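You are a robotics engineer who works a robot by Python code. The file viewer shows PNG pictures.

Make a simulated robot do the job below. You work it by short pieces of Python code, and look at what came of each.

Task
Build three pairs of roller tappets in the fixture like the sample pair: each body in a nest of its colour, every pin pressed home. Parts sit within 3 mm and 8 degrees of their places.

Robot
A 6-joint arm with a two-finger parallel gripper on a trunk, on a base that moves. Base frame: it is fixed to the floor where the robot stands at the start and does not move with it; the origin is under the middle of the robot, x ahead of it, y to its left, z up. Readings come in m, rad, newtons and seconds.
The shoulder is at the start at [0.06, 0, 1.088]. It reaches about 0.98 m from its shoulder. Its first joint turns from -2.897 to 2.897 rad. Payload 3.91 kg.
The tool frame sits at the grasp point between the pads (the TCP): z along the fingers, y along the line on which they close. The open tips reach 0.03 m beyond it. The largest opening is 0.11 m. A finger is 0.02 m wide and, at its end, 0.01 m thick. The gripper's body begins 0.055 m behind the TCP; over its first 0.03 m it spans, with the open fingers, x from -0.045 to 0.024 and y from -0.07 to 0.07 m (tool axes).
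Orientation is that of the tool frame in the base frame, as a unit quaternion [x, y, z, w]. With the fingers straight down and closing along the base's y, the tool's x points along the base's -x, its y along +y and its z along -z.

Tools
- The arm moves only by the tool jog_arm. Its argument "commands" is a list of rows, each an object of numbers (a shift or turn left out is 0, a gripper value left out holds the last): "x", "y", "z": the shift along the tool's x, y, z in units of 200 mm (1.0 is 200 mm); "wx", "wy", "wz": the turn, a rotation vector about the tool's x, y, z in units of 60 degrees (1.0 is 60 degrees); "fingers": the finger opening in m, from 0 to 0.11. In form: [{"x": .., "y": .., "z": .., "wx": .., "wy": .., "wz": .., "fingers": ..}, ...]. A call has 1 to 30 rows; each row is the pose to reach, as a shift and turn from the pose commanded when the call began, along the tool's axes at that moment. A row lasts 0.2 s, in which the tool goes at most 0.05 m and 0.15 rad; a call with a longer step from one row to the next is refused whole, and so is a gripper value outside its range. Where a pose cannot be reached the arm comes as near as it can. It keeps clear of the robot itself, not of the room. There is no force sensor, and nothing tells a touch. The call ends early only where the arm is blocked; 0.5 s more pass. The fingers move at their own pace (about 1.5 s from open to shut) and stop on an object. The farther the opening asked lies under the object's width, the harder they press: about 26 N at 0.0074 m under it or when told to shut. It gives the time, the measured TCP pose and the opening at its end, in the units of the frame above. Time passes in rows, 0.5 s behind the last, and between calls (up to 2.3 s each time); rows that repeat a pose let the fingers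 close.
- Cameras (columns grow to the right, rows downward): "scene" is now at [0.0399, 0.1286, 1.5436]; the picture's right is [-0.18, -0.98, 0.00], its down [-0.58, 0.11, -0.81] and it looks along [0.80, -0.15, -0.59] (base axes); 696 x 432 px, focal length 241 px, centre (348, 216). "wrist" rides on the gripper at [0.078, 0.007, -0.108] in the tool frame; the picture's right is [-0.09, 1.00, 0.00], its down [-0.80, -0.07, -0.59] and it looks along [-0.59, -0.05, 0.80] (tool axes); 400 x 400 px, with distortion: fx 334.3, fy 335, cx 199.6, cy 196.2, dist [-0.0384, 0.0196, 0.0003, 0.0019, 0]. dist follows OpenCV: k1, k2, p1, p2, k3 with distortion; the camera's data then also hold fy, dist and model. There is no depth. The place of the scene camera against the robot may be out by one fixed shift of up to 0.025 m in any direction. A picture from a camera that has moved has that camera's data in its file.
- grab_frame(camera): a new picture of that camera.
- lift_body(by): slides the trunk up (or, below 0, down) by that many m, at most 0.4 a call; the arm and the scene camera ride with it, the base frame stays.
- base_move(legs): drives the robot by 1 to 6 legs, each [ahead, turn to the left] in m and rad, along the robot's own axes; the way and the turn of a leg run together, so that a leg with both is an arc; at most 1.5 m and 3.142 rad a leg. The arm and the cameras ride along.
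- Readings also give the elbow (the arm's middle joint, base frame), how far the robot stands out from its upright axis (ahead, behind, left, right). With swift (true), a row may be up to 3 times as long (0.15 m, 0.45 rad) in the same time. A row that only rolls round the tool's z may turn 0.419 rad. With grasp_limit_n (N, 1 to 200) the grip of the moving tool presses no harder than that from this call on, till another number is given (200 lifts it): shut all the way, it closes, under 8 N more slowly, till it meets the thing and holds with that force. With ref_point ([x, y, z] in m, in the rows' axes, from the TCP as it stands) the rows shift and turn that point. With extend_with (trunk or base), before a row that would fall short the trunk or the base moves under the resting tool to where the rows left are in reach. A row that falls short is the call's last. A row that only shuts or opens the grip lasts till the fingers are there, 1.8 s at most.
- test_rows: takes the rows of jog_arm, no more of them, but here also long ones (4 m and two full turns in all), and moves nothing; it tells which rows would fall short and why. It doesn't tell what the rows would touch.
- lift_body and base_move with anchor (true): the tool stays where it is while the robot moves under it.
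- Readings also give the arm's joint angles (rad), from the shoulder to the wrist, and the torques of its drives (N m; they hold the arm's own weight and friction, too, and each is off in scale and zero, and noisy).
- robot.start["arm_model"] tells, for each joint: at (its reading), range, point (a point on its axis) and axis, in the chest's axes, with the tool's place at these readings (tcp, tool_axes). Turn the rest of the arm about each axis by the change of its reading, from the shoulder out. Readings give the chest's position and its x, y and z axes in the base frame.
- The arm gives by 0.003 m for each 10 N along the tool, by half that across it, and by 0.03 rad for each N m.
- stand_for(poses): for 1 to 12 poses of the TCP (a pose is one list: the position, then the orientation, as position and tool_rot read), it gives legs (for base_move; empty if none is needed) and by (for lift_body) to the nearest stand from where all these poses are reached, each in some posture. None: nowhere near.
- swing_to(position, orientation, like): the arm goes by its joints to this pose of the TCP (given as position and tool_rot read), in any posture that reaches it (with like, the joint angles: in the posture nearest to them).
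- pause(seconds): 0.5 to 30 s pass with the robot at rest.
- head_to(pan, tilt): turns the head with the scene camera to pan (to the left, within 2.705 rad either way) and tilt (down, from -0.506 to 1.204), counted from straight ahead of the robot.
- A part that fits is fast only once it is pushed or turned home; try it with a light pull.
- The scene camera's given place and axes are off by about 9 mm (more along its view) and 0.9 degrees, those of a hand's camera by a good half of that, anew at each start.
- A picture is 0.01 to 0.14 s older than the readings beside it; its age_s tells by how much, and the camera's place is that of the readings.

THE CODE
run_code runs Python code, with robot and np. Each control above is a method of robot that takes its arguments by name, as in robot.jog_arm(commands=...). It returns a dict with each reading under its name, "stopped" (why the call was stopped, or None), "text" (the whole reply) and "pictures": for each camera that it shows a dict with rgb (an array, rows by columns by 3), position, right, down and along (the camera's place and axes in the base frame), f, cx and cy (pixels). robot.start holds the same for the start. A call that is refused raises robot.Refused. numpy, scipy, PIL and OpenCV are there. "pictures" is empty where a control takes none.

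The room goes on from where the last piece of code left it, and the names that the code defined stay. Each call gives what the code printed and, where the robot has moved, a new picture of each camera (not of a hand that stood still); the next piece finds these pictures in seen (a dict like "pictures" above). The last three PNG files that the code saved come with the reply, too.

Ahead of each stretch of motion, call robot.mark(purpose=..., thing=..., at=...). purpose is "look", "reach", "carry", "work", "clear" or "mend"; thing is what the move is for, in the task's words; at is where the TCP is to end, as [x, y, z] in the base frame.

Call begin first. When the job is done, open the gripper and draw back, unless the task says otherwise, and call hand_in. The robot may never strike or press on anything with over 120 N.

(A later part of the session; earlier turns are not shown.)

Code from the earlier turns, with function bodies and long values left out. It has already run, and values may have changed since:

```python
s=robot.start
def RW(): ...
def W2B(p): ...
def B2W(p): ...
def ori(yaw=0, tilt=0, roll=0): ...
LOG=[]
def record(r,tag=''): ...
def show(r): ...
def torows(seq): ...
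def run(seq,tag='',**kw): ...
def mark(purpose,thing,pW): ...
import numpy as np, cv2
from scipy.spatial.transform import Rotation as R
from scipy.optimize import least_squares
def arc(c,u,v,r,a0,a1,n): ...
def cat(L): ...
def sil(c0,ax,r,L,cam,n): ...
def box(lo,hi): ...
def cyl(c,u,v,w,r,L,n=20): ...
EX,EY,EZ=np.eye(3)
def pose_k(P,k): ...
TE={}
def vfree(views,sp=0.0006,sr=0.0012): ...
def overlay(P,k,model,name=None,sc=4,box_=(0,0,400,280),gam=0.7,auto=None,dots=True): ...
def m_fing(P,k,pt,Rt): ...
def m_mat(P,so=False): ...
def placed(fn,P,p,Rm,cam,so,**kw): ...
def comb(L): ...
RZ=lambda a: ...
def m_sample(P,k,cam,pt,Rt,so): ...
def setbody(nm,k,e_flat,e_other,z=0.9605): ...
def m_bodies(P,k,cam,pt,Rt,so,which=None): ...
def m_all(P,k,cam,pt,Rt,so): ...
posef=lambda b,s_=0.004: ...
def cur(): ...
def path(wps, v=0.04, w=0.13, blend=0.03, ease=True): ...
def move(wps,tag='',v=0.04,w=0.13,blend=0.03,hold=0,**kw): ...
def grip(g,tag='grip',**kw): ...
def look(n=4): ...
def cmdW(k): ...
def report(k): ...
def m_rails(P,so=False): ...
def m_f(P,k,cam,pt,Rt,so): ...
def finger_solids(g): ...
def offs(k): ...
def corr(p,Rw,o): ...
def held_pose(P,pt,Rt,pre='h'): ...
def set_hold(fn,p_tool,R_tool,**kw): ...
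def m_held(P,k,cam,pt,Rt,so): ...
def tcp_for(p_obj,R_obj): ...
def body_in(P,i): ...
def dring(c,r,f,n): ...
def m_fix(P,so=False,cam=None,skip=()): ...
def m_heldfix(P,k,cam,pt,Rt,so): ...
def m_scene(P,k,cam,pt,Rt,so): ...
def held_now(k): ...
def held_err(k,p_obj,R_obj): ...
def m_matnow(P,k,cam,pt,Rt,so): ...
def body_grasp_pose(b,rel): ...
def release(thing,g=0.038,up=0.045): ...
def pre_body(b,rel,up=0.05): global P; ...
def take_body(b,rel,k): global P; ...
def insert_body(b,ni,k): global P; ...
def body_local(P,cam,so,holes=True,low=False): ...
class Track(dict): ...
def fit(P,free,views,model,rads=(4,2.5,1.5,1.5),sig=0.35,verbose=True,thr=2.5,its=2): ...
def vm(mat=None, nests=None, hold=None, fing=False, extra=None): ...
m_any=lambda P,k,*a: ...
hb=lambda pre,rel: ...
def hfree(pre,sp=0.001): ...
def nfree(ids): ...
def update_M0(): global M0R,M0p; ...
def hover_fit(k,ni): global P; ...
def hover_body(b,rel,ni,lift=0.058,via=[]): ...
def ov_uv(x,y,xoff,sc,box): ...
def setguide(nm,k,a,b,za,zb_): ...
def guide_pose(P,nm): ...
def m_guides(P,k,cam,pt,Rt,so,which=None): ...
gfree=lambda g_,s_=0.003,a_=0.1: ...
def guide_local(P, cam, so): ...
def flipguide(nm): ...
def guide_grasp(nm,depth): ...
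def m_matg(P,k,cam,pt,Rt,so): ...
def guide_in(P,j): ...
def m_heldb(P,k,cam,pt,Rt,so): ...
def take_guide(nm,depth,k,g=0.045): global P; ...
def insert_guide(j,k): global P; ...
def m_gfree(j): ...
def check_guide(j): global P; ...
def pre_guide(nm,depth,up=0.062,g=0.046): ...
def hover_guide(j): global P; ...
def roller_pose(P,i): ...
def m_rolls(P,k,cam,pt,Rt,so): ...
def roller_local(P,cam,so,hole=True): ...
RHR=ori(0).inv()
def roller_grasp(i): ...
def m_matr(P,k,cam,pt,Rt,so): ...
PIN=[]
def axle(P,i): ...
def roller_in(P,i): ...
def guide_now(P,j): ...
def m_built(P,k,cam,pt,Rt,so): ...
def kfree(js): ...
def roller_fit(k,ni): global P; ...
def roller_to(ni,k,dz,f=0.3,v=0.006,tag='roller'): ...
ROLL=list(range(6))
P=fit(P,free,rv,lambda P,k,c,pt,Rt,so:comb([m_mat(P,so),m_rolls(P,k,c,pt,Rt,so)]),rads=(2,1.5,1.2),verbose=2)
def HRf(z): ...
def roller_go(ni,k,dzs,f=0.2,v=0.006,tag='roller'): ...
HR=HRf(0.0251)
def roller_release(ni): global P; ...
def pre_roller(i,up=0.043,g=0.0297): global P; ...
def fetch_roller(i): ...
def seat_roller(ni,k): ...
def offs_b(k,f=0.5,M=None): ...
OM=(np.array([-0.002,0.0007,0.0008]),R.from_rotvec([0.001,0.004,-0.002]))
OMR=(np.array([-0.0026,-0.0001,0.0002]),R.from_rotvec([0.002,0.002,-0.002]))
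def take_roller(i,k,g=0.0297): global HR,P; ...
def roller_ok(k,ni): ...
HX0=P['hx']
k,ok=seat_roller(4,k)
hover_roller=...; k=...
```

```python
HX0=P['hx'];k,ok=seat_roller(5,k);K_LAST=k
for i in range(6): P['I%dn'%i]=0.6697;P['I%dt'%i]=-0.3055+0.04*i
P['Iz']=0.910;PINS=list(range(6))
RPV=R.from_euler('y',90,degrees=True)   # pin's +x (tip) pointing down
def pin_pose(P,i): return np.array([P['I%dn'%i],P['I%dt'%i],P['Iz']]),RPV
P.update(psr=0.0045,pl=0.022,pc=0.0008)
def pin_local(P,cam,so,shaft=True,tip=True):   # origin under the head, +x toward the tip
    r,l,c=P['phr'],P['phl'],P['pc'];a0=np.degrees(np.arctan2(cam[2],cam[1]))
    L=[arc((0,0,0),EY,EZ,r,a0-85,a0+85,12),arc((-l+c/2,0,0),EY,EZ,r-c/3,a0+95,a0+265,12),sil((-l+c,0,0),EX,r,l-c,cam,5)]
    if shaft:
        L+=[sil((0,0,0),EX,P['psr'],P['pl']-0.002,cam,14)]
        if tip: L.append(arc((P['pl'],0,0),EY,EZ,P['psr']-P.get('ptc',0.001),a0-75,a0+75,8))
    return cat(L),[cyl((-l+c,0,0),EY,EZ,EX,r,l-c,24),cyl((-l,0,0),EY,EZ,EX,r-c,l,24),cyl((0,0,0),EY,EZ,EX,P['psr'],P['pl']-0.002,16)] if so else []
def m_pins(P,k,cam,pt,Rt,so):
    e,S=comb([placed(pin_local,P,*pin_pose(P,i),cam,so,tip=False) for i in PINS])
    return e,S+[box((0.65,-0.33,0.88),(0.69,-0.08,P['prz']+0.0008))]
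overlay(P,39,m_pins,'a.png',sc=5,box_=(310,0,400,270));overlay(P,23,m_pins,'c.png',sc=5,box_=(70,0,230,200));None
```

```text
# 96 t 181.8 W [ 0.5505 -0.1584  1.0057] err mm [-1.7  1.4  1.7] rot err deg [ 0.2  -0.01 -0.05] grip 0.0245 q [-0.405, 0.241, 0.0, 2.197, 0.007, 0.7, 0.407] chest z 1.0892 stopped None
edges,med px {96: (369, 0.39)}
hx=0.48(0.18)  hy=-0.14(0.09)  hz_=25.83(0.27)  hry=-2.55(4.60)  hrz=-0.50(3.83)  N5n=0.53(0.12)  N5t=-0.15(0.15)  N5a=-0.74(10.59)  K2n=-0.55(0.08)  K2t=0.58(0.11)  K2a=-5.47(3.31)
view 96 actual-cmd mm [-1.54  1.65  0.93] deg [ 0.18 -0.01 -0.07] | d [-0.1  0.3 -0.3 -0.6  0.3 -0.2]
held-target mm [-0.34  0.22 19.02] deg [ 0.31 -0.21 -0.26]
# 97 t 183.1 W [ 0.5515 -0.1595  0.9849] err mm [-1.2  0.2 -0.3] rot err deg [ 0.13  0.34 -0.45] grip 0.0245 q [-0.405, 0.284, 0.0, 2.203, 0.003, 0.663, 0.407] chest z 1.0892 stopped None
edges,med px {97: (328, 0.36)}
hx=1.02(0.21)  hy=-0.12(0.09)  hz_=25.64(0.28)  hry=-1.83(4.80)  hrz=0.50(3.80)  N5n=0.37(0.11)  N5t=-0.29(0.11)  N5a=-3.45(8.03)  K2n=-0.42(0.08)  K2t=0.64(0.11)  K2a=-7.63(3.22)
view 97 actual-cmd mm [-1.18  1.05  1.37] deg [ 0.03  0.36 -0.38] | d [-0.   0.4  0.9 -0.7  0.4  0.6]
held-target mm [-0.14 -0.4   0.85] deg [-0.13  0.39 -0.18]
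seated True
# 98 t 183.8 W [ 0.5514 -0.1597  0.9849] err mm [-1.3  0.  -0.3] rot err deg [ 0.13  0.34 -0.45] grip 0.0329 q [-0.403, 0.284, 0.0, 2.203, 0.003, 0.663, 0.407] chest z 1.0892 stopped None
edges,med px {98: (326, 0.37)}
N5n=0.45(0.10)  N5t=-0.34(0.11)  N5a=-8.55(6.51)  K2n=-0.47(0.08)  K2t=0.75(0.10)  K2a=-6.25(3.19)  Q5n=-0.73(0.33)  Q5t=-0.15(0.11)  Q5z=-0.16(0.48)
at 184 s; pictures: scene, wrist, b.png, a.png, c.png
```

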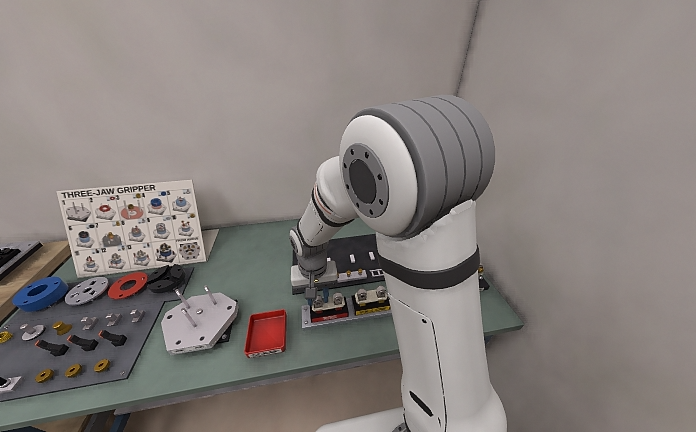

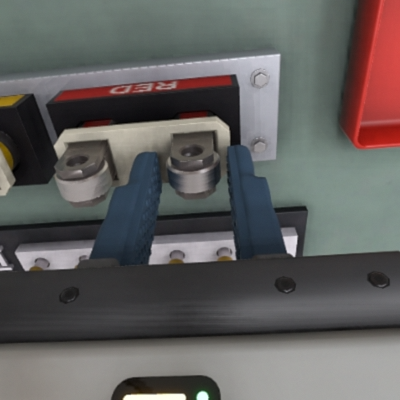

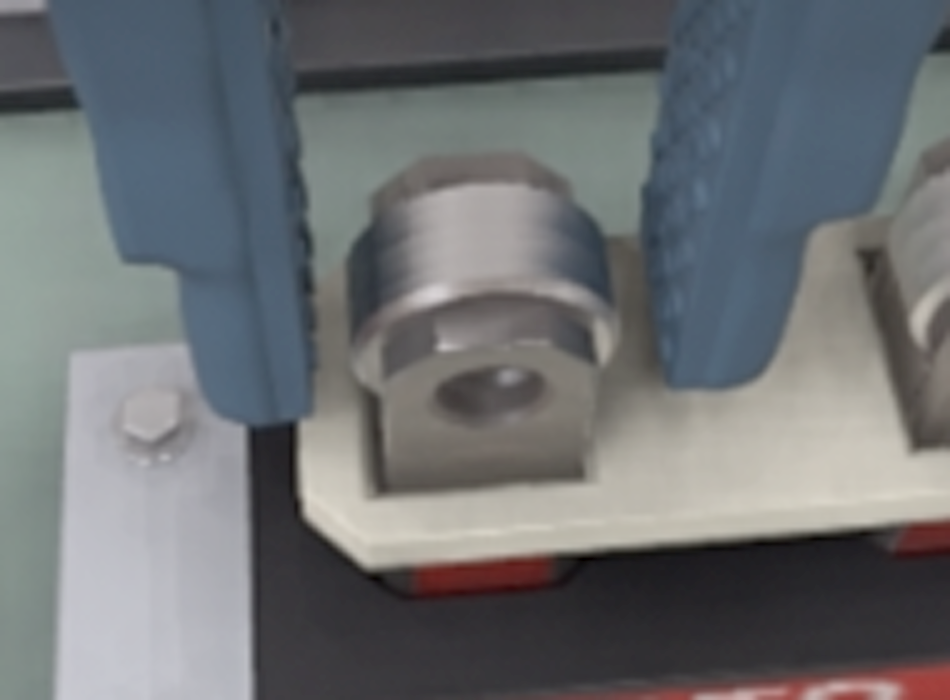

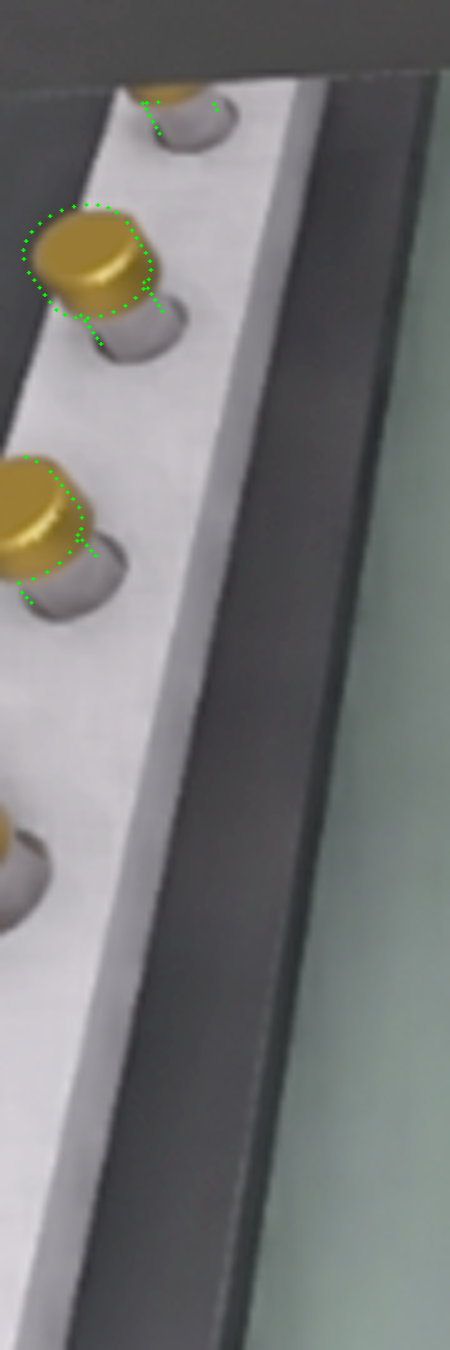

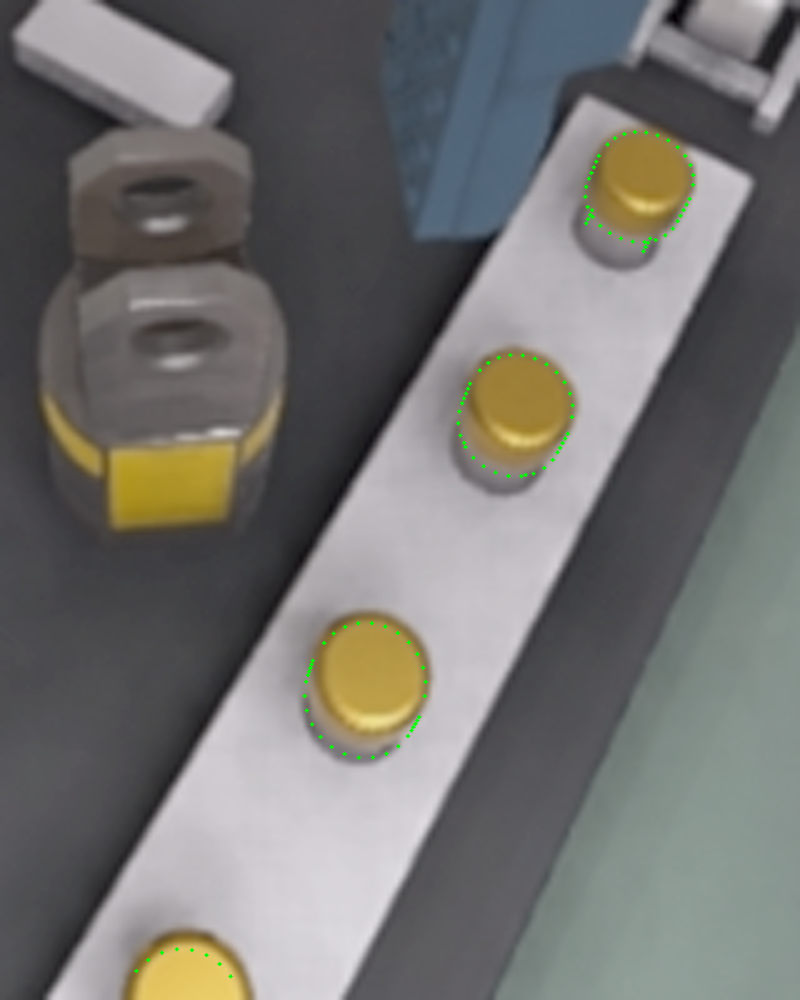

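```python
pv=[1,14,23,25,26,32,38,39,44,45,47,50,70,76,82,88,95]
P['Iz']=0.909
free={'Iz':(None,0.002),**{'I%d%s'%(i,c):(None,0.002) for i in range(6) for c in 'nt'}}
pv=[k_ for k_ in pv if k_ not in(25,)]
P=fit(P,free,pv,m_pins,rads=(4,2.5))
free.update({n:(None,0.001) for n in('phr','phl','psr')})
P=fit(P,free,pv,m_pins,rads=(2,1.5,1.2))
overlay(P,44,m_pins,'a.png',sc=4,box_=(310,0,400,270))
AM=s['arm_model']
def fk(q,chest_p,chest_R):
    Rr=R.identity();T=np.zeros(3);pts=[]
    for j in range(7):
        ax=np.array(AM['axis'][j]);p=np.array(AM['point'][j]);pts.append(chest_p+chest_R.apply(Rr.apply(p)+T))
        if np.linalg.norm(ax)<0.5: continue
        Rj=R.from_rotvec(ax/np.linalg.norm(ax)*(q[j]-AM['at'][j]));T=T+Rr.apply(p-Rj.apply(p));Rr=Rr*Rj
    return chest_p+chest_R.apply(Rr.apply(AM['tcp'])+T),chest_R*Rr*R.from_matrix(np.array(AM['tool_axes']).T),np.array(pts)
CP=B2W(LOG[-1]['chest position']);CR=RW().inv()*R.from_matrix(np.array(LOG[-1]['chest axes']).T);print('chest',CP)
for k_ in (3,4,17,44,98):
    p,Rm,_=fk(LOG[k_]['joint angles'],CP,CR);pt,Rt,_,_=pose_k(P,k_);print(k_,np.round((p-pt)*1000,1),np.round((Rm*Rt.inv()).as_rotvec(degrees=True),2))
RG=np.array(AM['range']);JI=[0,1,3,4,5,6]
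def ik(p,Rw,q0,dz=0):
    def f(x):
        q=np.zeros(7);q[JI]=x;a,b_,_=fk(q,CP+[0,0,dz],CR);return np.r_[a-p,0.2*(b_*Rw.inv()).as_rotvec()]
    so=least_squares(f,np.clip(np.array(q0)[JI],RG[JI,0]+1e-3,RG[JI,1]-1e-3),bounds=(RG[JI,0],RG[JI,1]));q=np.zeros(7);q[JI]=so.x;return q,np.linalg.norm(so.fun)
q0=LOG[-1]['joint angles']
for dz in(0,-0.1,-0.15,-0.2,-0.25):
  for tilt in(25,35,45):
    out=[]
    for t_ in(-0.312,-0.465):
        Rw=ori(0,tilt);p=np.array([0.505,t_,0.96])-Rw.apply([0,0,0.022]);q,e=ik(p,Rw,[0,0,0,2.3,0,0.3,0],dz);out.append('%s e=%.4f'%(np.round(q[JI],2),e))
    Rw=ori(0,tilt-90);p=np.array([0.67,-0.105,0.913])-Rw.apply([0,0,0.022]);q,e=ik(p,Rw,[0,0.9,0,1.2,0,1.6,0],dz);out.append('%s e=%.4f'%(np.round(q[JI],2),e))
    print(dz,tilt,*out)
```

```text
edges,med px {1: (117, 0.24), 14: (127, 0.54), 23: (118, 0.53), 26: (110, 0.36), 32: (63, 0.42), 38: (147, 0.44), 39: (74, 0.92), 44: (158, 0.78), 45: (58, 0.35), 47: (33, 0.55), 50: (44, 0.34), 70: (88, 0.52), 76: (85, 0.4), 82: (150, 0.47), 88: (86, 0.33), 95: (117, 0.28)}
Iz=908.62(0.05)  I0n=670.07(0.05)  I0t=-306.84(0.05)  I1n=669.97(0.05)  I1t=-266.62(0.05)  I2n=669.87(0.05)  I2t=-226.66(0.05)  I3n=670.31(0.07)  I3t=-186.45(0.05)  I4n=670.28(0.08)  I4t=-146.47(0.07)  I5n=670.36(0.16)  I5t=-106.42(0.11)
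edges,med px {1: (114, 0.24), 14: (120, 0.46), 23: (114, 0.4), 26: (109, 0.38), 32: (64, 0.42), 38: (144, 0.32), 39: (52, 0.63), 44: (132, 0.62), 45: (56, 0.33), 47: (33, 0.29), 50: (45, 0.23), 70: (87, 0.38), 76: (85, 0.26), 82: (153, 0.37), 88: (87, 0.26), 95: (113, 0.21)}
Iz=908.75(0.06)  I0n=670.05(0.05)  I0t=-306.83(0.05)  I1n=669.96(0.05)  I1t=-266.51(0.05)  I2n=670.00(0.05)  I2t=-226.76(0.04)  I3n=670.36(0.06)  I3t=-186.47(0.05)  I4n=670.48(0.08)  I4t=-146.30(0.06)  I5n=670.34(0.16)  I5t=-106.44(0.10)  phr=6.87(0.02)  phl=8.04(0.10)  psr=5.09(0.03)
chest [ 0.12237197 -0.3166055   1.0892    ]
3 [1.2 0.5 0.9] [0.02 0.08 0.13]
4 [0.  1.4 0.7] [0.   0.01 0.04]
17 [1.  0.3 0.6] [-0.1  -0.03 -0.03]
44 [0.8 0.6 2.1] [ 0.02  0.07 -0.04]
98 [0.5 0.1 0.9] [ 0.04 -0.    0.01]
0 25 [-0.02  0.06  2.57 -0.04  0.22  0.06] e=0.0372 [ 0.58  0.11  2.57  1.1   0.26 -1.63] e=0.0077 [-0.29  1.21  0.97  0.31  2.01  0.28] e=0.0130
0 35 [-0.02  0.06  2.57 -0.1   0.14  0.13] e=0.0648 [ 0.66  0.14  2.57  1.45  0.37 -2.06] e=0.0304 [-0.3   1.14  1.03  0.26  1.9   0.26] e=0.0000
0 45 [-0.03  0.07  2.57 -0.42  0.05  0.44] e=0.0923 [ 0.77  0.21  2.57  1.65  0.55 -2.37] e=0.0506 [-0.32  1.03  1.18  0.22  1.69  0.25] e=0.0000
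-0.1 25 [-0.02 -0.27  2.57 -0.02  0.43  0.04] e=0.0037 [ 0.58 -0.16  2.48  0.5   0.5  -0.98] e=0.0000 [-0.29  0.99  1.1   0.33  2.01  0.31] e=0.0319
-0.1 35 [-0.02 -0.29  2.57 -0.04  0.36  0.06] e=0.0311 [ 0.66 -0.19  2.57  0.96  0.44 -1.48] e=0.0024 [-0.3   0.99  1.05  0.28  2.01  0.3 ] e=0.0042
-0.1 45 [-0.03 -0.29  2.57 -0.07  0.29  0.09] e=0.0587 [ 0.74 -0.15  2.57  1.22  0.54 -1.8 ] e=0.0256 [-0.32  0.9   1.15  0.23  1.85  0.29] e=0.0000
-0.15 25 [-0.02 -0.37  2.49 -0.02  0.59  0.03] e=0.0000 [ 0.58 -0.24  2.39  0.39  0.66 -0.85] e=0.0000 [-0.29  0.9   1.14  0.34  2.01  0.33] e=0.0448
-0.15 35 [-0.02 -0.43  2.57 -0.03  0.42  0.05] e=0.0072 [ 0.66 -0.29  2.49  0.73  0.56 -1.21] e=0.0000 [-0.3   0.89  1.09  0.29  2.01  0.32] e=0.0175
-0.15 45 [-0.03 -0.44  2.57 -0.06  0.36  0.07] e=0.0346 [ 0.74 -0.3   2.57  1.12  0.56 -1.64] e=0.0054 [-0.32  0.85  1.11  0.24  1.94  0.31] e=0.0000
-0.2 25 [-0.02 -0.42  2.38 -0.01  0.75  0.03] e=0.0000 [ 0.58 -0.3   2.29  0.33  0.8  -0.77] e=0.0000 [-0.28  0.81  1.16  0.37  2.01  0.36] e=0.0595
-0.2 35 [-0.02 -0.51  2.49 -0.03  0.56  0.04] e=0.0000 [ 0.66 -0.36  2.39  0.58  0.69 -1.04] e=0.0000 [-0.3   0.8   1.12  0.3   2.01  0.34] e=0.0327
-0.2 45 [-0.03 -0.57  2.57 -0.05  0.39  0.07] e=0.0072 [ 0.74 -0.4   2.49  0.94  0.63 -1.41] e=0.0000 [-0.32  0.79  1.07  0.25  2.01  0.34] e=0.0053
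-0.25 25 [-0.02 -0.46  2.26 -0.01  0.9   0.03] e=0.0000 [ 0.58 -0.33  2.18  0.29  0.94 -0.71] e=0.0000 [-0.28  0.72  1.17  0.39  2.01  0.39] e=0.0759
-0.25 35 [-0.02 -0.55  2.37 -0.02  0.71  0.04] e=0.0000 [ 0.66 -0.4   2.28  0.5   0.82 -0.92] e=0.0000 [-0.3   0.71  1.12  0.32  2.01  0.37] e=0.0495
-0.25 45 [-0.03 -0.63  2.47 -0.04  0.51  0.06] e=0.0000 [ 0.74 -0.45  2.38  0.79  0.74 -1.21] e=0.0000 [-0.31  0.71  1.08  0.26  2.01  0.36] e=0.0226
at 184 s; pictures: a.png
```

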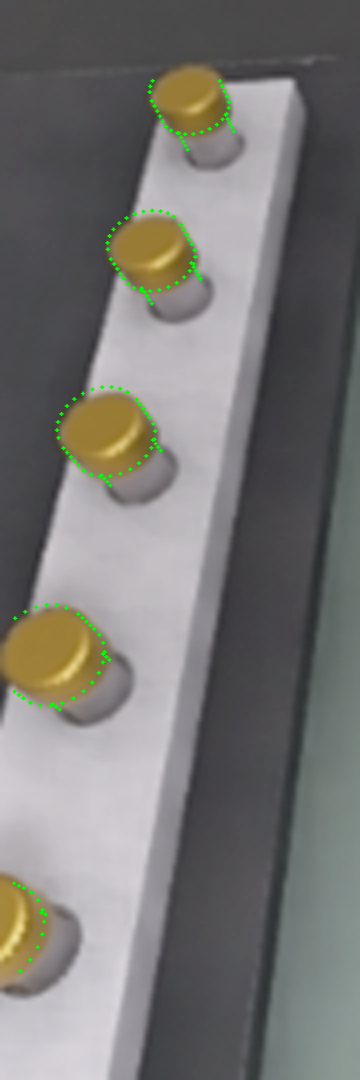

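```python
PROT=0.005
def pin_hold(tau,prot=PROT):
    t_=np.radians(tau);d=np.array([-np.cos(t_),0,np.sin(t_)]);corner=np.array([P['fxo']-0.01,0,0.03]);return corner-d*prot,ori(0,tau).inv()
def pick_pose(i,tau,yaw):
    h,_=pin_hold(tau);Rw=ori(yaw,tau-90);return pin_pose(P,i)[0]-Rw.apply(h),Rw
def ins_pose(i,tau,back):
    h,_=pin_hold(tau);Rw=ori(0,tau);return axle(P,i)[0]-[P['kx']+back,0,0]-Rw.apply(h),Rw
def marg(q): return np.minimum(q-RG[:,0],RG[:,1]-q)[JI].min()
for tau in(30,35,40):
  for dz in(-0.16,-0.2,-0.24):
    qs=[ik(*ins_pose(i,tau,0.03),[0,-0.3,0,2.4,0,0.6,0],dz) for i in (0,2,3,5)]
    print('tau',tau,'dz',dz,'insert',[np.round(q[JI],2).tolist() for q,e in qs[:2]],'margin %.2f err %.4f'%(min(marg(q) for q,e in qs),max(e for q,e in qs)))
    for yaw in(-45,-60,-75,-90,60):
        qs=[ik(*pick_pose(i,tau,yaw),[0,0.5,0,1.6,-np.sign(yaw)*-0.7,1.6,-np.radians(yaw)],dz) for i in(0,5)]
        print('     yaw',yaw,[np.round(q[JI],2).tolist() for q,e in qs],'margin %.2f err %.4f'%(min(marg(q) for q,e in qs),max(e for q,e in qs)))
```

```text
tau 30 dz -0.16 insert [[0.62, -0.29, 2.42, 0.51, 0.64, -0.98], [0.11, -0.43, 2.52, 0.11, 0.54, -0.19]] margin 0.05 err 0.0000
     yaw -45 [[0.2, 0.77, 1.35, 0.53, 1.94, 0.53], [-0.11, 0.75, 1.39, 0.76, 1.76, 0.73]] margin 0.07 err 0.0000
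     yaw -60 [[0.27, 0.7, 1.49, 0.67, 1.79, 0.63], [-0.06, 0.65, 1.58, 0.89, 1.57, 0.79]] margin 0.22 err 0.0000
     yaw -75 [[0.33, 0.61, 1.65, 0.81, 1.62, 0.7], [-0.03, 0.55, 1.76, 1.03, 1.38, 0.82]] margin 0.38 err 0.0000
     yaw -90 [[0.37, 0.52, 1.82, 0.95, 1.45, 0.74], [-0.02, 0.45, 1.94, 1.21, 1.18, 0.83]] margin 0.56 err 0.0000
     yaw 60 [[-0.3, 0.71, 1.47, -0.65, 1.81, -0.61], [-0.58, 0.88, 1.13, -0.47, 2.01, -0.49]] margin 0.00 err 0.0182
tau 30 dz -0.2 insert [[0.62, -0.34, 2.34, 0.44, 0.75, -0.89], [0.11, -0.48, 2.43, 0.09, 0.67, -0.17]] margin 0.14 err 0.0000
     yaw -45 [[0.2, 0.73, 1.31, 0.55, 2.01, 0.57], [-0.11, 0.71, 1.35, 0.77, 1.82, 0.79]] margin 0.00 err 0.0000
     yaw -60 [[0.27, 0.65, 1.46, 0.68, 1.85, 0.68], [-0.06, 0.6, 1.54, 0.89, 1.62, 0.85]] margin 0.16 err 0.0000
     yaw -75 [[0.33, 0.56, 1.62, 0.81, 1.68, 0.76], [-0.03, 0.49, 1.73, 1.02, 1.42, 0.9]] margin 0.33 err 0.0000
     yaw -90 [[0.37, 0.46, 1.79, 0.94, 1.5, 0.82], [-0.02, 0.39, 1.91, 1.17, 1.22, 0.93]] margin 0.50 err 0.0000
     yaw 60 [[-0.3, 0.66, 1.43, -0.66, 1.88, -0.66], [-0.59, 0.8, 1.15, -0.49, 2.01, -0.52]] margin 0.00 err 0.0297
tau 30 dz -0.24 insert [[0.62, -0.37, 2.25, 0.39, 0.86, -0.82], [0.11, -0.5, 2.33, 0.08, 0.79, -0.16]] margin 0.23 err 0.0000
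     yaw -45 [[0.21, 0.66, 1.31, 0.57, 2.01, 0.61], [-0.11, 0.67, 1.31, 0.79, 1.88, 0.85]] margin 0.00 err 0.0127
     yaw -60 [[0.27, 0.61, 1.41, 0.7, 1.92, 0.74], [-0.06, 0.56, 1.5, 0.9, 1.68, 0.92]] margin 0.09 err 0.0000
     yaw -75 [[0.33, 0.51, 1.58, 0.82, 1.74, 0.82], [-0.03, 0.45, 1.69, 1.01, 1.47, 0.98]] margin 0.27 err 0.0000
     yaw -90 [[0.37, 0.41, 1.75, 0.94, 1.56, 0.89], [-0.02, 0.33, 1.86, 1.14, 1.26, 1.02]] margin 0.45 err 0.0000
     yaw 60 [[-0.3, 0.62, 1.39, -0.68, 1.94, -0.72], [-0.59, 0.74, 1.15, -0.52, 2.01, -0.56]] margin 0.00 err 0.0421
tau 35 dz -0.16 insert [[0.66, -0.31, 2.47, 0.69, 0.59, -1.17], [0.12, -0.46, 2.57, 0.17, 0.44, -0.25]] margin 0.00 err 0.0019
     yaw -45 [[0.19, 0.73, 1.38, 0.5, 1.87, 0.52], [-0.13, 0.71, 1.41, 0.71, 1.7, 0.75]] margin 0.14 err 0.0000
     yaw -60 [[0.26, 0.66, 1.51, 0.63, 1.72, 0.64], [-0.08, 0.62, 1.58, 0.84, 1.52, 0.82]] margin 0.28 err 0.0000
     yaw -75 [[0.31, 0.57, 1.66, 0.76, 1.56, 0.72], [-0.05, 0.52, 1.76, 0.97, 1.32, 0.87]] margin 0.44 err 0.0000
     yaw -90 [[0.35, 0.48, 1.82, 0.9, 1.39, 0.79], [-0.05, 0.42, 1.93, 1.13, 1.13, 0.91]] margin 0.61 err 0.0000
     yaw 60 [[-0.29, 0.67, 1.49, -0.61, 1.75, -0.62], [-0.57, 0.87, 1.11, -0.44, 2.01, -0.49]] margin 0.00 err 0.0055
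tau 35 dz -0.2 insert [[0.66, -0.37, 2.39, 0.58, 0.7, -1.04], [0.12, -0.52, 2.49, 0.13, 0.57, -0.21]] margin 0.08 err 0.0000
     yaw -45 [[0.19, 0.69, 1.34, 0.51, 1.94, 0.57], [-0.13, 0.67, 1.37, 0.72, 1.76, 0.8]] margin 0.07 err 0.0000
     yaw -60 [[0.26, 0.61, 1.47, 0.64, 1.79, 0.69], [-0.08, 0.57, 1.55, 0.83, 1.57, 0.88]] margin 0.22 err 0.0000
     yaw -75 [[0.31, 0.52, 1.63, 0.76, 1.63, 0.78], [-0.05, 0.47, 1.72, 0.96, 1.37, 0.95]] margin 0.38 err 0.0000
     yaw -90 [[0.35, 0.43, 1.79, 0.89, 1.45, 0.86], [-0.05, 0.36, 1.89, 1.1, 1.17, 1.0]] margin 0.56 err 0.0000
     yaw 60 [[-0.29, 0.62, 1.45, -0.62, 1.82, -0.67], [-0.57, 0.8, 1.12, -0.45, 2.01, -0.52]] margin 0.00 err 0.0172
tau 35 dz -0.24 insert [[0.66, -0.4, 2.3, 0.51, 0.8, -0.94], [0.12, -0.55, 2.39, 0.11, 0.69, -0.19]] margin 0.18 err 0.0000
     yaw -45 [[0.2, 0.65, 1.29, 0.53, 2.01, 0.61], [-0.13, 0.64, 1.32, 0.73, 1.83, 0.86]] margin 0.00 err 0.0013
     yaw -60 [[0.26, 0.57, 1.43, 0.65, 1.86, 0.74], [-0.08, 0.53, 1.5, 0.84, 1.63, 0.95]] margin 0.15 err 0.0000
     yaw -75 [[0.31, 0.48, 1.58, 0.77, 1.69, 0.85], [-0.05, 0.42, 1.67, 0.94, 1.43, 1.03]] margin 0.31 err 0.0000
     yaw -90 [[0.35, 0.38, 1.74, 0.88, 1.51, 0.93], [-0.05, 0.31, 1.84, 1.06, 1.22, 1.1]] margin 0.50 err 0.0000
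     yaw 60 [[-0.29, 0.59, 1.4, -0.64, 1.89, -0.72], [-0.58, 0.73, 1.13, -0.47, 2.01, -0.55]] margin 0.00 err 0.0300
tau 40 dz -0.16 insert [[0.71, -0.33, 2.53, 0.89, 0.56, -1.39], [0.13, -0.47, 2.57, 0.21, 0.42, -0.3]] margin 0.00 err 0.0161
     yaw -45 [[0.18, 0.69, 1.41, 0.46, 1.8, 0.53], [-0.14, 0.68, 1.43, 0.66, 1.64, 0.76]] margin 0.21 err 0.0000
     yaw -60 [[0.24, 0.62, 1.54, 0.59, 1.66, 0.65], [-0.1, 0.59, 1.59, 0.78, 1.46, 0.85]] margin 0.35 err 0.0000
     yaw -75 [[0.29, 0.54, 1.68, 0.71, 1.51, 0.75], [-0.08, 0.49, 1.75, 0.91, 1.27, 0.93]] margin 0.50 err 0.0000
     yaw -90 [[0.32, 0.45, 1.82, 0.84, 1.34, 0.84], [-0.07, 0.4, 1.91, 1.05, 1.08, 0.99]] margin 0.66 err 0.0000
     yaw 60 [[-0.27, 0.63, 1.52, -0.57, 1.68, -0.63], [-0.56, 0.84, 1.13, -0.4, 1.96, -0.49]] margin 0.05 err 0.0000
tau 40 dz -0.2 insert [[0.71, -0.39, 2.45, 0.75, 0.66, -1.21], [0.13, -0.55, 2.54, 0.19, 0.47, -0.28]] margin 0.02 err 0.0000
     yaw -45 [[0.18, 0.65, 1.37, 0.47, 1.87, 0.57], [-0.14, 0.64, 1.39, 0.67, 1.71, 0.81]] margin 0.14 err 0.0000
     yaw -60 [[0.24, 0.57, 1.49, 0.59, 1.73, 0.7], [-0.1, 0.54, 1.55, 0.78, 1.52, 0.92]] margin 0.28 err 0.0000
     yaw -75 [[0.29, 0.49, 1.64, 0.71, 1.57, 0.81], [-0.08, 0.44, 1.71, 0.89, 1.33, 1.0]] margin 0.43 err 0.0000
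     yaw -90 [[0.32, 0.4, 1.78, 0.83, 1.4, 0.91], [-0.07, 0.34, 1.87, 1.01, 1.13, 1.09]] margin 0.61 err 0.0000
     yaw 60 [[-0.27, 0.58, 1.47, -0.58, 1.75, -0.68], [-0.56, 0.79, 1.1, -0.41, 2.01, -0.52]] margin 0.00 err 0.0046
tau 40 dz -0.24 insert [[0.71, -0.43, 2.36, 0.65, 0.76, -1.09], [0.13, -0.59, 2.45, 0.16, 0.59, -0.23]] margin 0.12 err 0.0000
     yaw -45 [[0.18, 0.61, 1.31, 0.49, 1.95, 0.61], [-0.14, 0.6, 1.33, 0.68, 1.77, 0.87]] margin 0.06 err 0.0000
     yaw -60 [[0.24, 0.54, 1.44, 0.6, 1.81, 0.75], [-0.1, 0.5, 1.5, 0.77, 1.59, 0.98]] margin 0.20 err 0.0000
     yaw -75 [[0.29, 0.45, 1.58, 0.71, 1.64, 0.87], [-0.08, 0.4, 1.66, 0.87, 1.39, 1.08]] margin 0.36 err 0.0000
     yaw -90 [[0.32, 0.35, 1.73, 0.82, 1.47, 0.98], [-0.07, 0.3, 1.82, 0.97, 1.18, 1.18]] margin 0.54 err 0.0000
     yaw 60 [[-0.27, 0.55, 1.42, -0.59, 1.83, -0.73], [-0.56, 0.72, 1.11, -0.43, 2.01, -0.54]] margin 0.00 err 0.0177
at 184 s; pictures: none, as the robot has not moved
```

```python
TAU=30;PYAW=-75
p0,R0_=cur();pk,Rk=pick_pose(0,TAU,PYAW)
mark('reach','pin',pk)
r=move([(p0+[0,0,0.035],R0_),(p0+[0.025,-0.02,0.065],R0_)],'up',blend=0.015)
r=robot.lift_body(by=-0.22,anchor=True);record(r,'trunk');show(r);print(r['text'])
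k=look();P=fit(P,vfree([k],0.0008),[k],lambda P,k,c,pt,Rt,so:comb([m_mat(P,so),m_built(P,k,c,pt,Rt,so),m_pins(P,k,c,pt,Rt,so)]),rads=(4,2.5,1.5),verbose=2);report(k)
for nm,(p,Rw) in [('pick0',pick_pose(0,TAU,PYAW)),('pick5',pick_pose(5,TAU,PYAW))]+[('ins%d'%i,ins_pose(i,TAU,0.035)) for i in range(6)]:
    print(nm,robot.test_rows(commands=torows([(W2B(p),RW()*Rw,0.02)]))['text'])
```

```text
# 99 t 184.8 W [ 0.5769 -0.1795  1.0513] err mm [-0.8  0.3  1.1] rot err deg [ 0.15  0.45 -0.33] grip 0.0329 q [-0.335, 0.202, 0.0, 2.091, 0.003, 0.859, 0.339] chest z 1.0892 stopped None
# 100 t 188.4 W [ 0.5769 -0.1791  1.0517] err mm [-0.7  0.7  1.5] rot err deg [ 0.13  0.34 -0.45] grip 0.0329 q [-0.337, 0.026, 0.0, 1.681, 0.002, 1.442, 0.342] chest z 0.8705 stopped None
time: 188.4
position: [0.6031, 0.0343, 1.0517]
tool_rot: [-0.174, 0.985, -0.001, -0.004]
grip_width: 0.0329
joint angles: [-0.337, 0.026, 0.0, 1.681, 0.002, 1.442, 0.342]
joint torques: [-0.01, -10.07, -0.88, -8.84, -0.04, -0.18, 0.14]
elbow: [0.3191, -0.2045, 1.2694]
trunk travel left (down, up): [-0.293, 0.317]
robot x, y, heading: [0.2235, -0.2544, 0.356]
stands out: [0.506, 0.26, 0.263, 0.263]
chest position: [0.2252, -0.2541, 0.8705]
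chest axes: [[0.9368, 0.3498, 0.0], [-0.3498, 0.9368, 0.0], [0.0, 0.0, 1.0]]
head pan, tilt: [-0.182, 0.627]
edges,med px {100: (647, 0.34)}
d100_0=-0.02(0.07)  d100_1=0.54(0.10)  d100_2=0.55(0.12)  d100_3=-1.60(0.76)  d100_4=-0.05(0.61)  d100_5=0.70(0.36)
view 100 actual-cmd mm [-0.85  1.11  2.29] deg [ 0.03  0.3  -0.39] | d [-0.   0.5  0.5 -1.6 -0.1  0.7]
pick0 every row is in reach
pick5 every row is in reach
ins0 every row is in reach
ins1 every row is in reach
ins2 would fall short: row 1 (row 1: the arm would meet the robot's body; short by 0.038 m and 0.105 rad; no clear posture reaches the last pose from here; it does with the base -0.1 m ahead and 0.0 to the left; it does with the tool turned by [-0.209, 0.122, -0.087] rad about the base axes; with extend_with the robot looks for a place from which the rows are in reach)
ins3 would fall short: row 1 (row 1: the arm would meet the robot's body; short by 0.022 m and 0.07 rad; no clear posture reaches the last pose from here; it does with the base -0.1 m ahead and 0.0 to the left; it does with the tool turned by [-0.209, -0.087, -0.122] rad about the base axes; with extend_with the robot looks for a place from which the rows are in reach)
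ins4 every row is in reach
ins5 every row is in reach
at 188 s; pictures: scene, wrist
```

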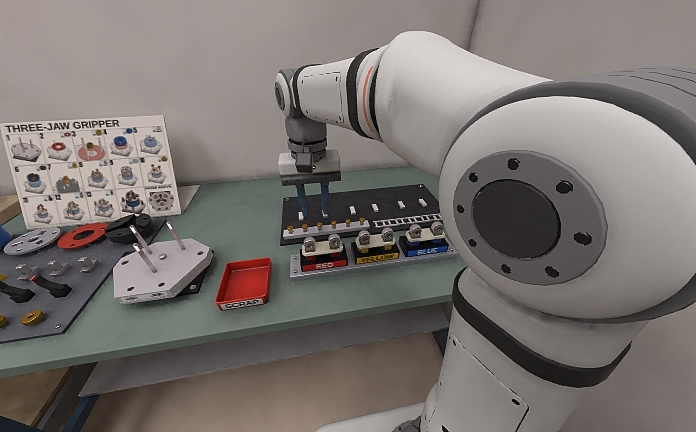

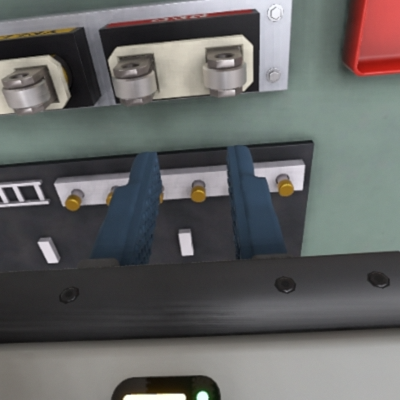

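```python
CP=B2W(LOG[-1]['chest position'])-[0.08,0,0]
for i in(0,2,3,5): q,e=ik(*ins_pose(i,TAU,0.035),[0,-0.3,0,2.4,0,0.6,0]);print(i,np.round(q[JI],2),round(e,4))
for i in(0,5): q,e=ik(*pick_pose(i,TAU,PYAW),[0,0.5,0,1.6,0.7,1.6,1]);print(i,np.round(q[JI],2),round(e,4),np.round(fk(q,CP,CR)[2][[3,5]],3).tolist())
mark('reach','pin',pick_pose(0,TAU,PYAW)[0])
r=robot.base_move(legs=[[-0.08,0]],anchor=True);record(r,'back');show(r)
CP=B2W(r['chest position']);CR=RW().inv()*R.from_matrix(np.array(r['chest axes']).T);print(CP)
m_all2=lambda P,k,c,pt,Rt,so:comb([m_mat(P,so),m_built(P,k,c,pt,Rt,so),m_pins(P,k,c,pt,Rt,so)])
k=look();P=fit(P,vfree([k],0.003,0.003),[k],m_all2,rads=(5,2.5,1.5),verbose=2);report(k)
for nm,(p,Rw) in [('pick0',pick_pose(0,TAU,PYAW)),('pick5',pick_pose(5,TAU,PYAW))]+[('ins%d'%i,ins_pose(i,TAU,0.045)) for i in range(6)]:
    print(nm,robot.test_rows(commands=torows([(W2B(p),RW()*Rw,0.02)]))['text'])
```

```text
0 [ 0.48 -0.18  2.16  0.36  0.72 -0.7 ] 0.0
2 [ 0.08 -0.28  2.24  0.07  0.66 -0.13] 0.0
3 [-0.12 -0.28  2.24 -0.1   0.66  0.18] 0.0
5 [-0.51 -0.17  2.15 -0.38  0.73  0.74] 0.0
0 [0.29 0.72 1.27 0.86 1.78 0.92] 0.0 [[0.383, -0.399, 1.146], [0.722, -0.499, 1.029]]
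5 [-0.03  0.66  1.39  1.    1.52  1.05] 0.0 [[0.376, -0.309, 1.165], [0.722, -0.299, 1.029]]
# 101 t 190.7 W [ 0.5768 -0.1787  1.0509] err mm [-0.8  1.   0.7] rot err deg [ 0.04  0.47 -0.45] grip 0.0329 q [-0.284, 0.222, 0.0, 1.443, 0.002, 1.487, 0.29] chest z 0.8706 stopped None
[ 0.04114532 -0.31655621  0.8706    ]
edges,med px {101: (640, 0.33)}
d101_0=0.28(0.08)  d101_1=0.25(0.12)  d101_2=0.25(0.13)  d101_3=-2.44(0.94)  d101_4=0.41(0.69)  d101_5=0.17(0.38)
view 101 actual-cmd mm [-0.61  1.54  1.11] deg [-0.1   0.46 -0.4 ] | d [ 0.3  0.3  0.3 -2.4  0.4  0.2]
pick0 every row is in reach
pick5 every row is in reach
ins0 every row is in reach
ins1 every row is in reach
ins2 every row is in reach
ins3 every row is in reach
ins4 every row is in reach
ins5 every row is in reach
at 191 s; pictures: scene, wrist
```

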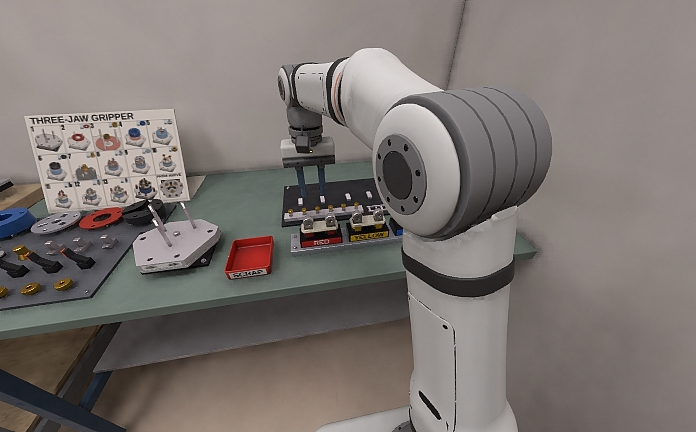

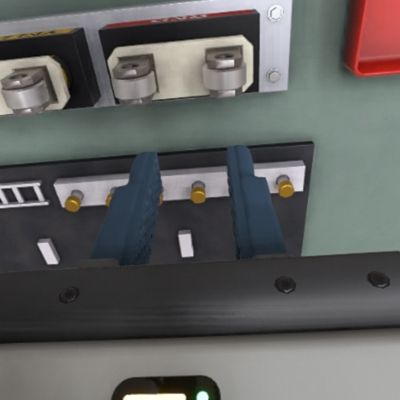

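```python
def grid(lo,hi,n): return np.stack(np.meshgrid(*[np.linspace(a,b_,m) for a,b_,m in zip(lo,hi,n)]),-1).reshape(-1,3)
def hand_pts(g):
    F=np.concatenate([grid((-.0105,g/2,-.055),(.0105,g/2+.011,.03),(3,2,14)),grid((-.0105,g/2+.019,-.055),(.0115,g/2+.02,.008),(3,2,8))]);F=np.r_[F,F*[1,-1,1]]
    a=np.linspace(0,2*np.pi,16,endpoint=False)
    B=np.concatenate([grid((-.045,-.07,-.085),(.024,.07,-.055),(6,12,3)),grid((-.05,-.08,-.13),(.035,.08,-.085),(6,12,3)),grid((.05,-.02,-.145),(.115,.04,-.085),(4,4,4))]+[np.c_[.06*np.cos(a),.06*np.sin(a),np.full(16,z)] for z in np.linspace(-.27,-.13,6)])
    return F,B
def obstacles(skip_pin=None):
    O={'bench':((0.41,-0.75,0.8),(1.1,0.8,0.883)),'mat':((0.64,-0.587,0.88),(0.875,-0.077,0.887)),'blocks':((0.732,-0.54,0.88),(0.767,-0.12,0.895)),'rrack':((0.655,-0.583,0.88),(0.684,-0.343,0.892)),'prack':((0.655,-0.328,0.88),(0.685,-0.085,0.898)),
       'fix':((0.515,-0.517,0.88),(0.585,-0.107,0.9205)),'guides':((0.532,-0.484,0.9),(0.568,-0.14,0.944)),'sample':((0.545,-0.71,0.88),(0.615,-0.565,0.974)),'scrap':((0.43,-0.06,0.88),(0.6,0.08,0.93)),'wall':((0,-0.9,0),(1.2,-0.75,2))}
    for i in range(6):
        t_=axle(P,i)[0][1];O['fork%d'%i]=((0.531 if i in PIN else 0.539,t_-.013,0.9),(0.561,t_+.013,0.9735))
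    for i in PINS:
        if i!=skip_pin: O['pin%d'%i]=((0.663,P['I%dt'%i]-.007,0.89),(0.677,P['I%dt'%i]+.007,0.917))
    return O
def clearance(sq,skip_pin=None,held=None,ignore=()):
    O=obstacles(skip_pin);best={}
    for j,(p,Rr,g) in enumerate(sq):
        F,B=hand_pts(max(g,0.014) if held is not None else g);Rw=RW().inv()*Rr;pw=B2W(p)
        for nm,X in(('finger',F),('body',B))+((('held',held),) if held is not None else ()):
            X=Rw.apply(X)+pw
            for o,(lo,hi) in O.items():
                if o in ignore: continue
                d=np.linalg.norm(np.maximum(0,np.maximum(np.array(lo)-X,X-np.array(hi))),axis=1).min()
                if d<best.get((nm,o),(9,))[0]: best[(nm,o)]=(d,j)
    print(len(sq),'rows; nearest:',[(k_,round(v[0]*1000),v[1]) for k_,v in sorted(best.items(),key=lambda kv:kv[1][0])[:5]])
    return min(v[0] for v in best.values())
def slerp(a,b_,f): return R.from_rotvec((b_*a.inv()).as_rotvec()*f)*a
GP=0.027
pk,Rk=pick_pose(0,TAU,PYAW);p0,R0_=cur()
sq=path([(pk+[0,0,0.07],Rk,GP),(pk+[0,0,0.022],Rk,GP,0.025)],blend=0.025)
c=clearance(sq);print(robot.test_rows(commands=torows(sq))['text'])
clearance([(W2B(pk),RW()*Rk,GP)],0)
if c>0.006:
    r=run(sq,'pre pin');k=look();P=fit(P,vfree([k],0.0012,0.002),[k],m_all2,rads=(5,2.5,1.5),verbose=2);report(k);overlay(P,k,m_all2,'a.png',sc=4)
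```

```text
15 rows; nearest: [(('finger', 'pin0'), 10, 14), (('finger', 'prack'), 27, 14), (('finger', 'pin1'), 31, 14), (('finger', 'mat'), 38, 14), (('finger', 'fork4'), 39, 3)]
every row is in reach
1 rows; nearest: [(('finger', 'prack'), 5, 0), (('finger', 'mat'), 16, 0), (('finger', 'bench'), 20, 0), (('body', 'blocks'), 20, 0), (('finger', 'pin1'), 21, 0)]
# 102 t 194.0 W [ 0.672  -0.3268  0.9478] err mm [-3.6  0.6 -0.9] rot err deg [ 0.1   0.35 -0.4 ] grip 0.0266 q [0.286, 0.696, 0.0, 1.26, 0.867, 1.805, 0.958] chest z 0.8707 stopped None
edges,med px {102: (420, 0.26)}
d102_0=1.16(0.08)  d102_1=-1.14(0.08)  d102_2=-0.57(0.12)  d102_3=1.59(0.86)  d102_4=2.48(0.80)  d102_5=-0.70(0.51)
view 102 actual-cmd mm [-2.65 -0.8  -1.59] deg [ 0.25  0.6  -0.4 ] | d [ 1.2 -1.1 -0.6  1.6  2.5 -0.7]
at 194 s; pictures: scene, wrist, a.png
```

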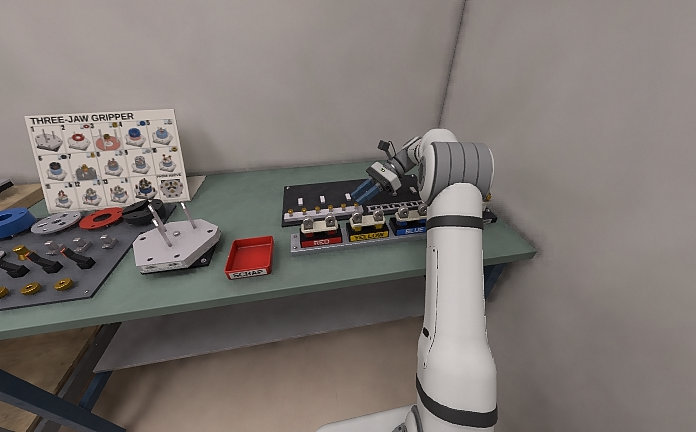

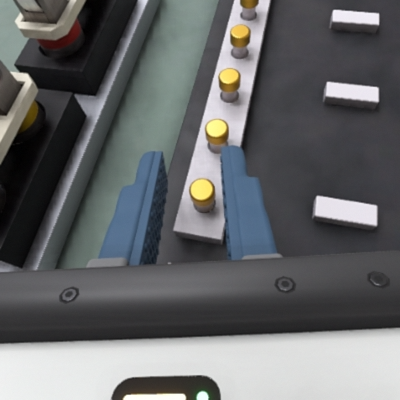

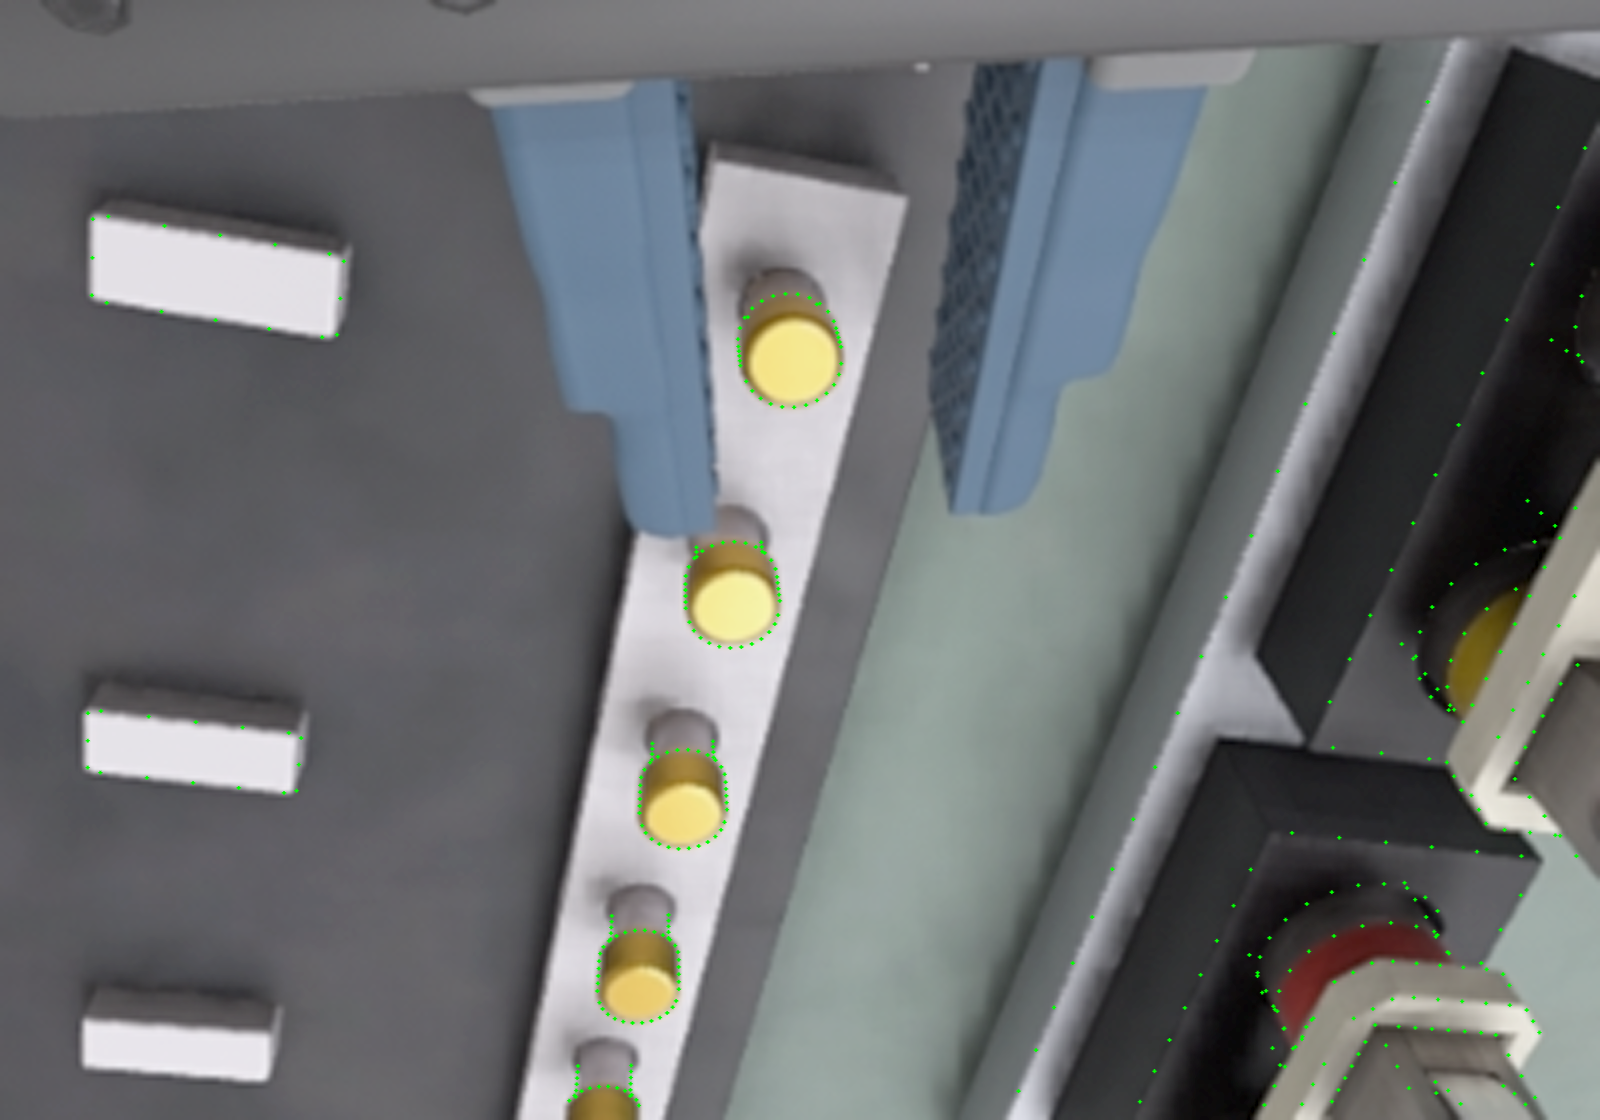

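```python
OMP=(np.array([-0.0022,-0.0005,-0.001]),R.from_rotvec([0.003,0.007,-0.005]))
def take_pin(i,k):
    global P
    pc_,Rc_=corr(*pick_pose(i,TAU,PYAW),offs_b(k,0.25,OMP))
    move([(pc_+[0,0,0.013],Rc_,0.024),(pc_,Rc_,0.024)],'down pin',v=0.01,blend=0);r=grip(0.0)
    k=look();PINS.remove(i)
    P=fit(P,vfree([k],0.0012,0.002),[k],m_all2,rads=(4,2,1.3),verbose=2);report(k)
    pt,Rt,_,_=pose_k(P,k);hp=Rt.inv().apply(pin_pose(P,i)[0]-pt);h0,Rh0=pin_hold(TAU);dv=Rt.inv().apply([0,0,-1])
    print('held from rack',np.round(hp*1000,2),'nominal',np.round(h0*1000,2),'tau',np.degrees(np.arctan2(dv[2],-dv[0])))
    set_hold(pin_local,[hp[0],0,hp[2]],Rh0);P['hry']=np.arctan2(dv[2],-dv[0])-np.radians(TAU)
    return k
k=take_pin(0,102)
overlay(P,k,lambda P,k,c,pt,Rt,so:comb([m_held(P,k,c,pt,Rt,so),(m_fing(P,k,pt,Rt),[])]),'a.png',sc=10,box_=(145,115,245,215));None
```

```text
# 103 t 195.2 W [ 0.6754 -0.3257  0.9294] err mm [-2.7  1.2  1.2] rot err deg [ 0.32  0.43 -0.09] grip 0.0238 q [0.283, 0.717, 0.0, 1.274, 0.857, 1.778, 0.92] chest z 0.8707 stopped None
# 104 t 195.9 W [ 0.6756 -0.3256  0.9291] err mm [-2.5  1.2  0.9] rot err deg [ 0.25  0.5  -0.04] grip 0.0127 q [0.283, 0.717, 0.0, 1.274, 0.857, 1.778, 0.92] chest z 0.8707 stopped None
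edges,med px {104: (243, 0.24)}
d104_0=-0.04(0.09)  d104_1=-1.31(0.09)  d104_2=-0.47(0.13)  d104_3=0.32(1.13)  d104_4=0.63(0.89)  d104_5=-3.63(0.70)
view 104 actual-cmd mm [-3.13 -0.55 -0.71] deg [ 0.24  0.55 -0.3 ] | d [-0.  -1.3 -0.5  0.3  0.6 -3.6]
held from rack [-5.67  0.57 27.65] nominal [-4.9  0.  27.5] tau 29.99494909418076
at 196 s; pictures: scene, wrist, a.png
```

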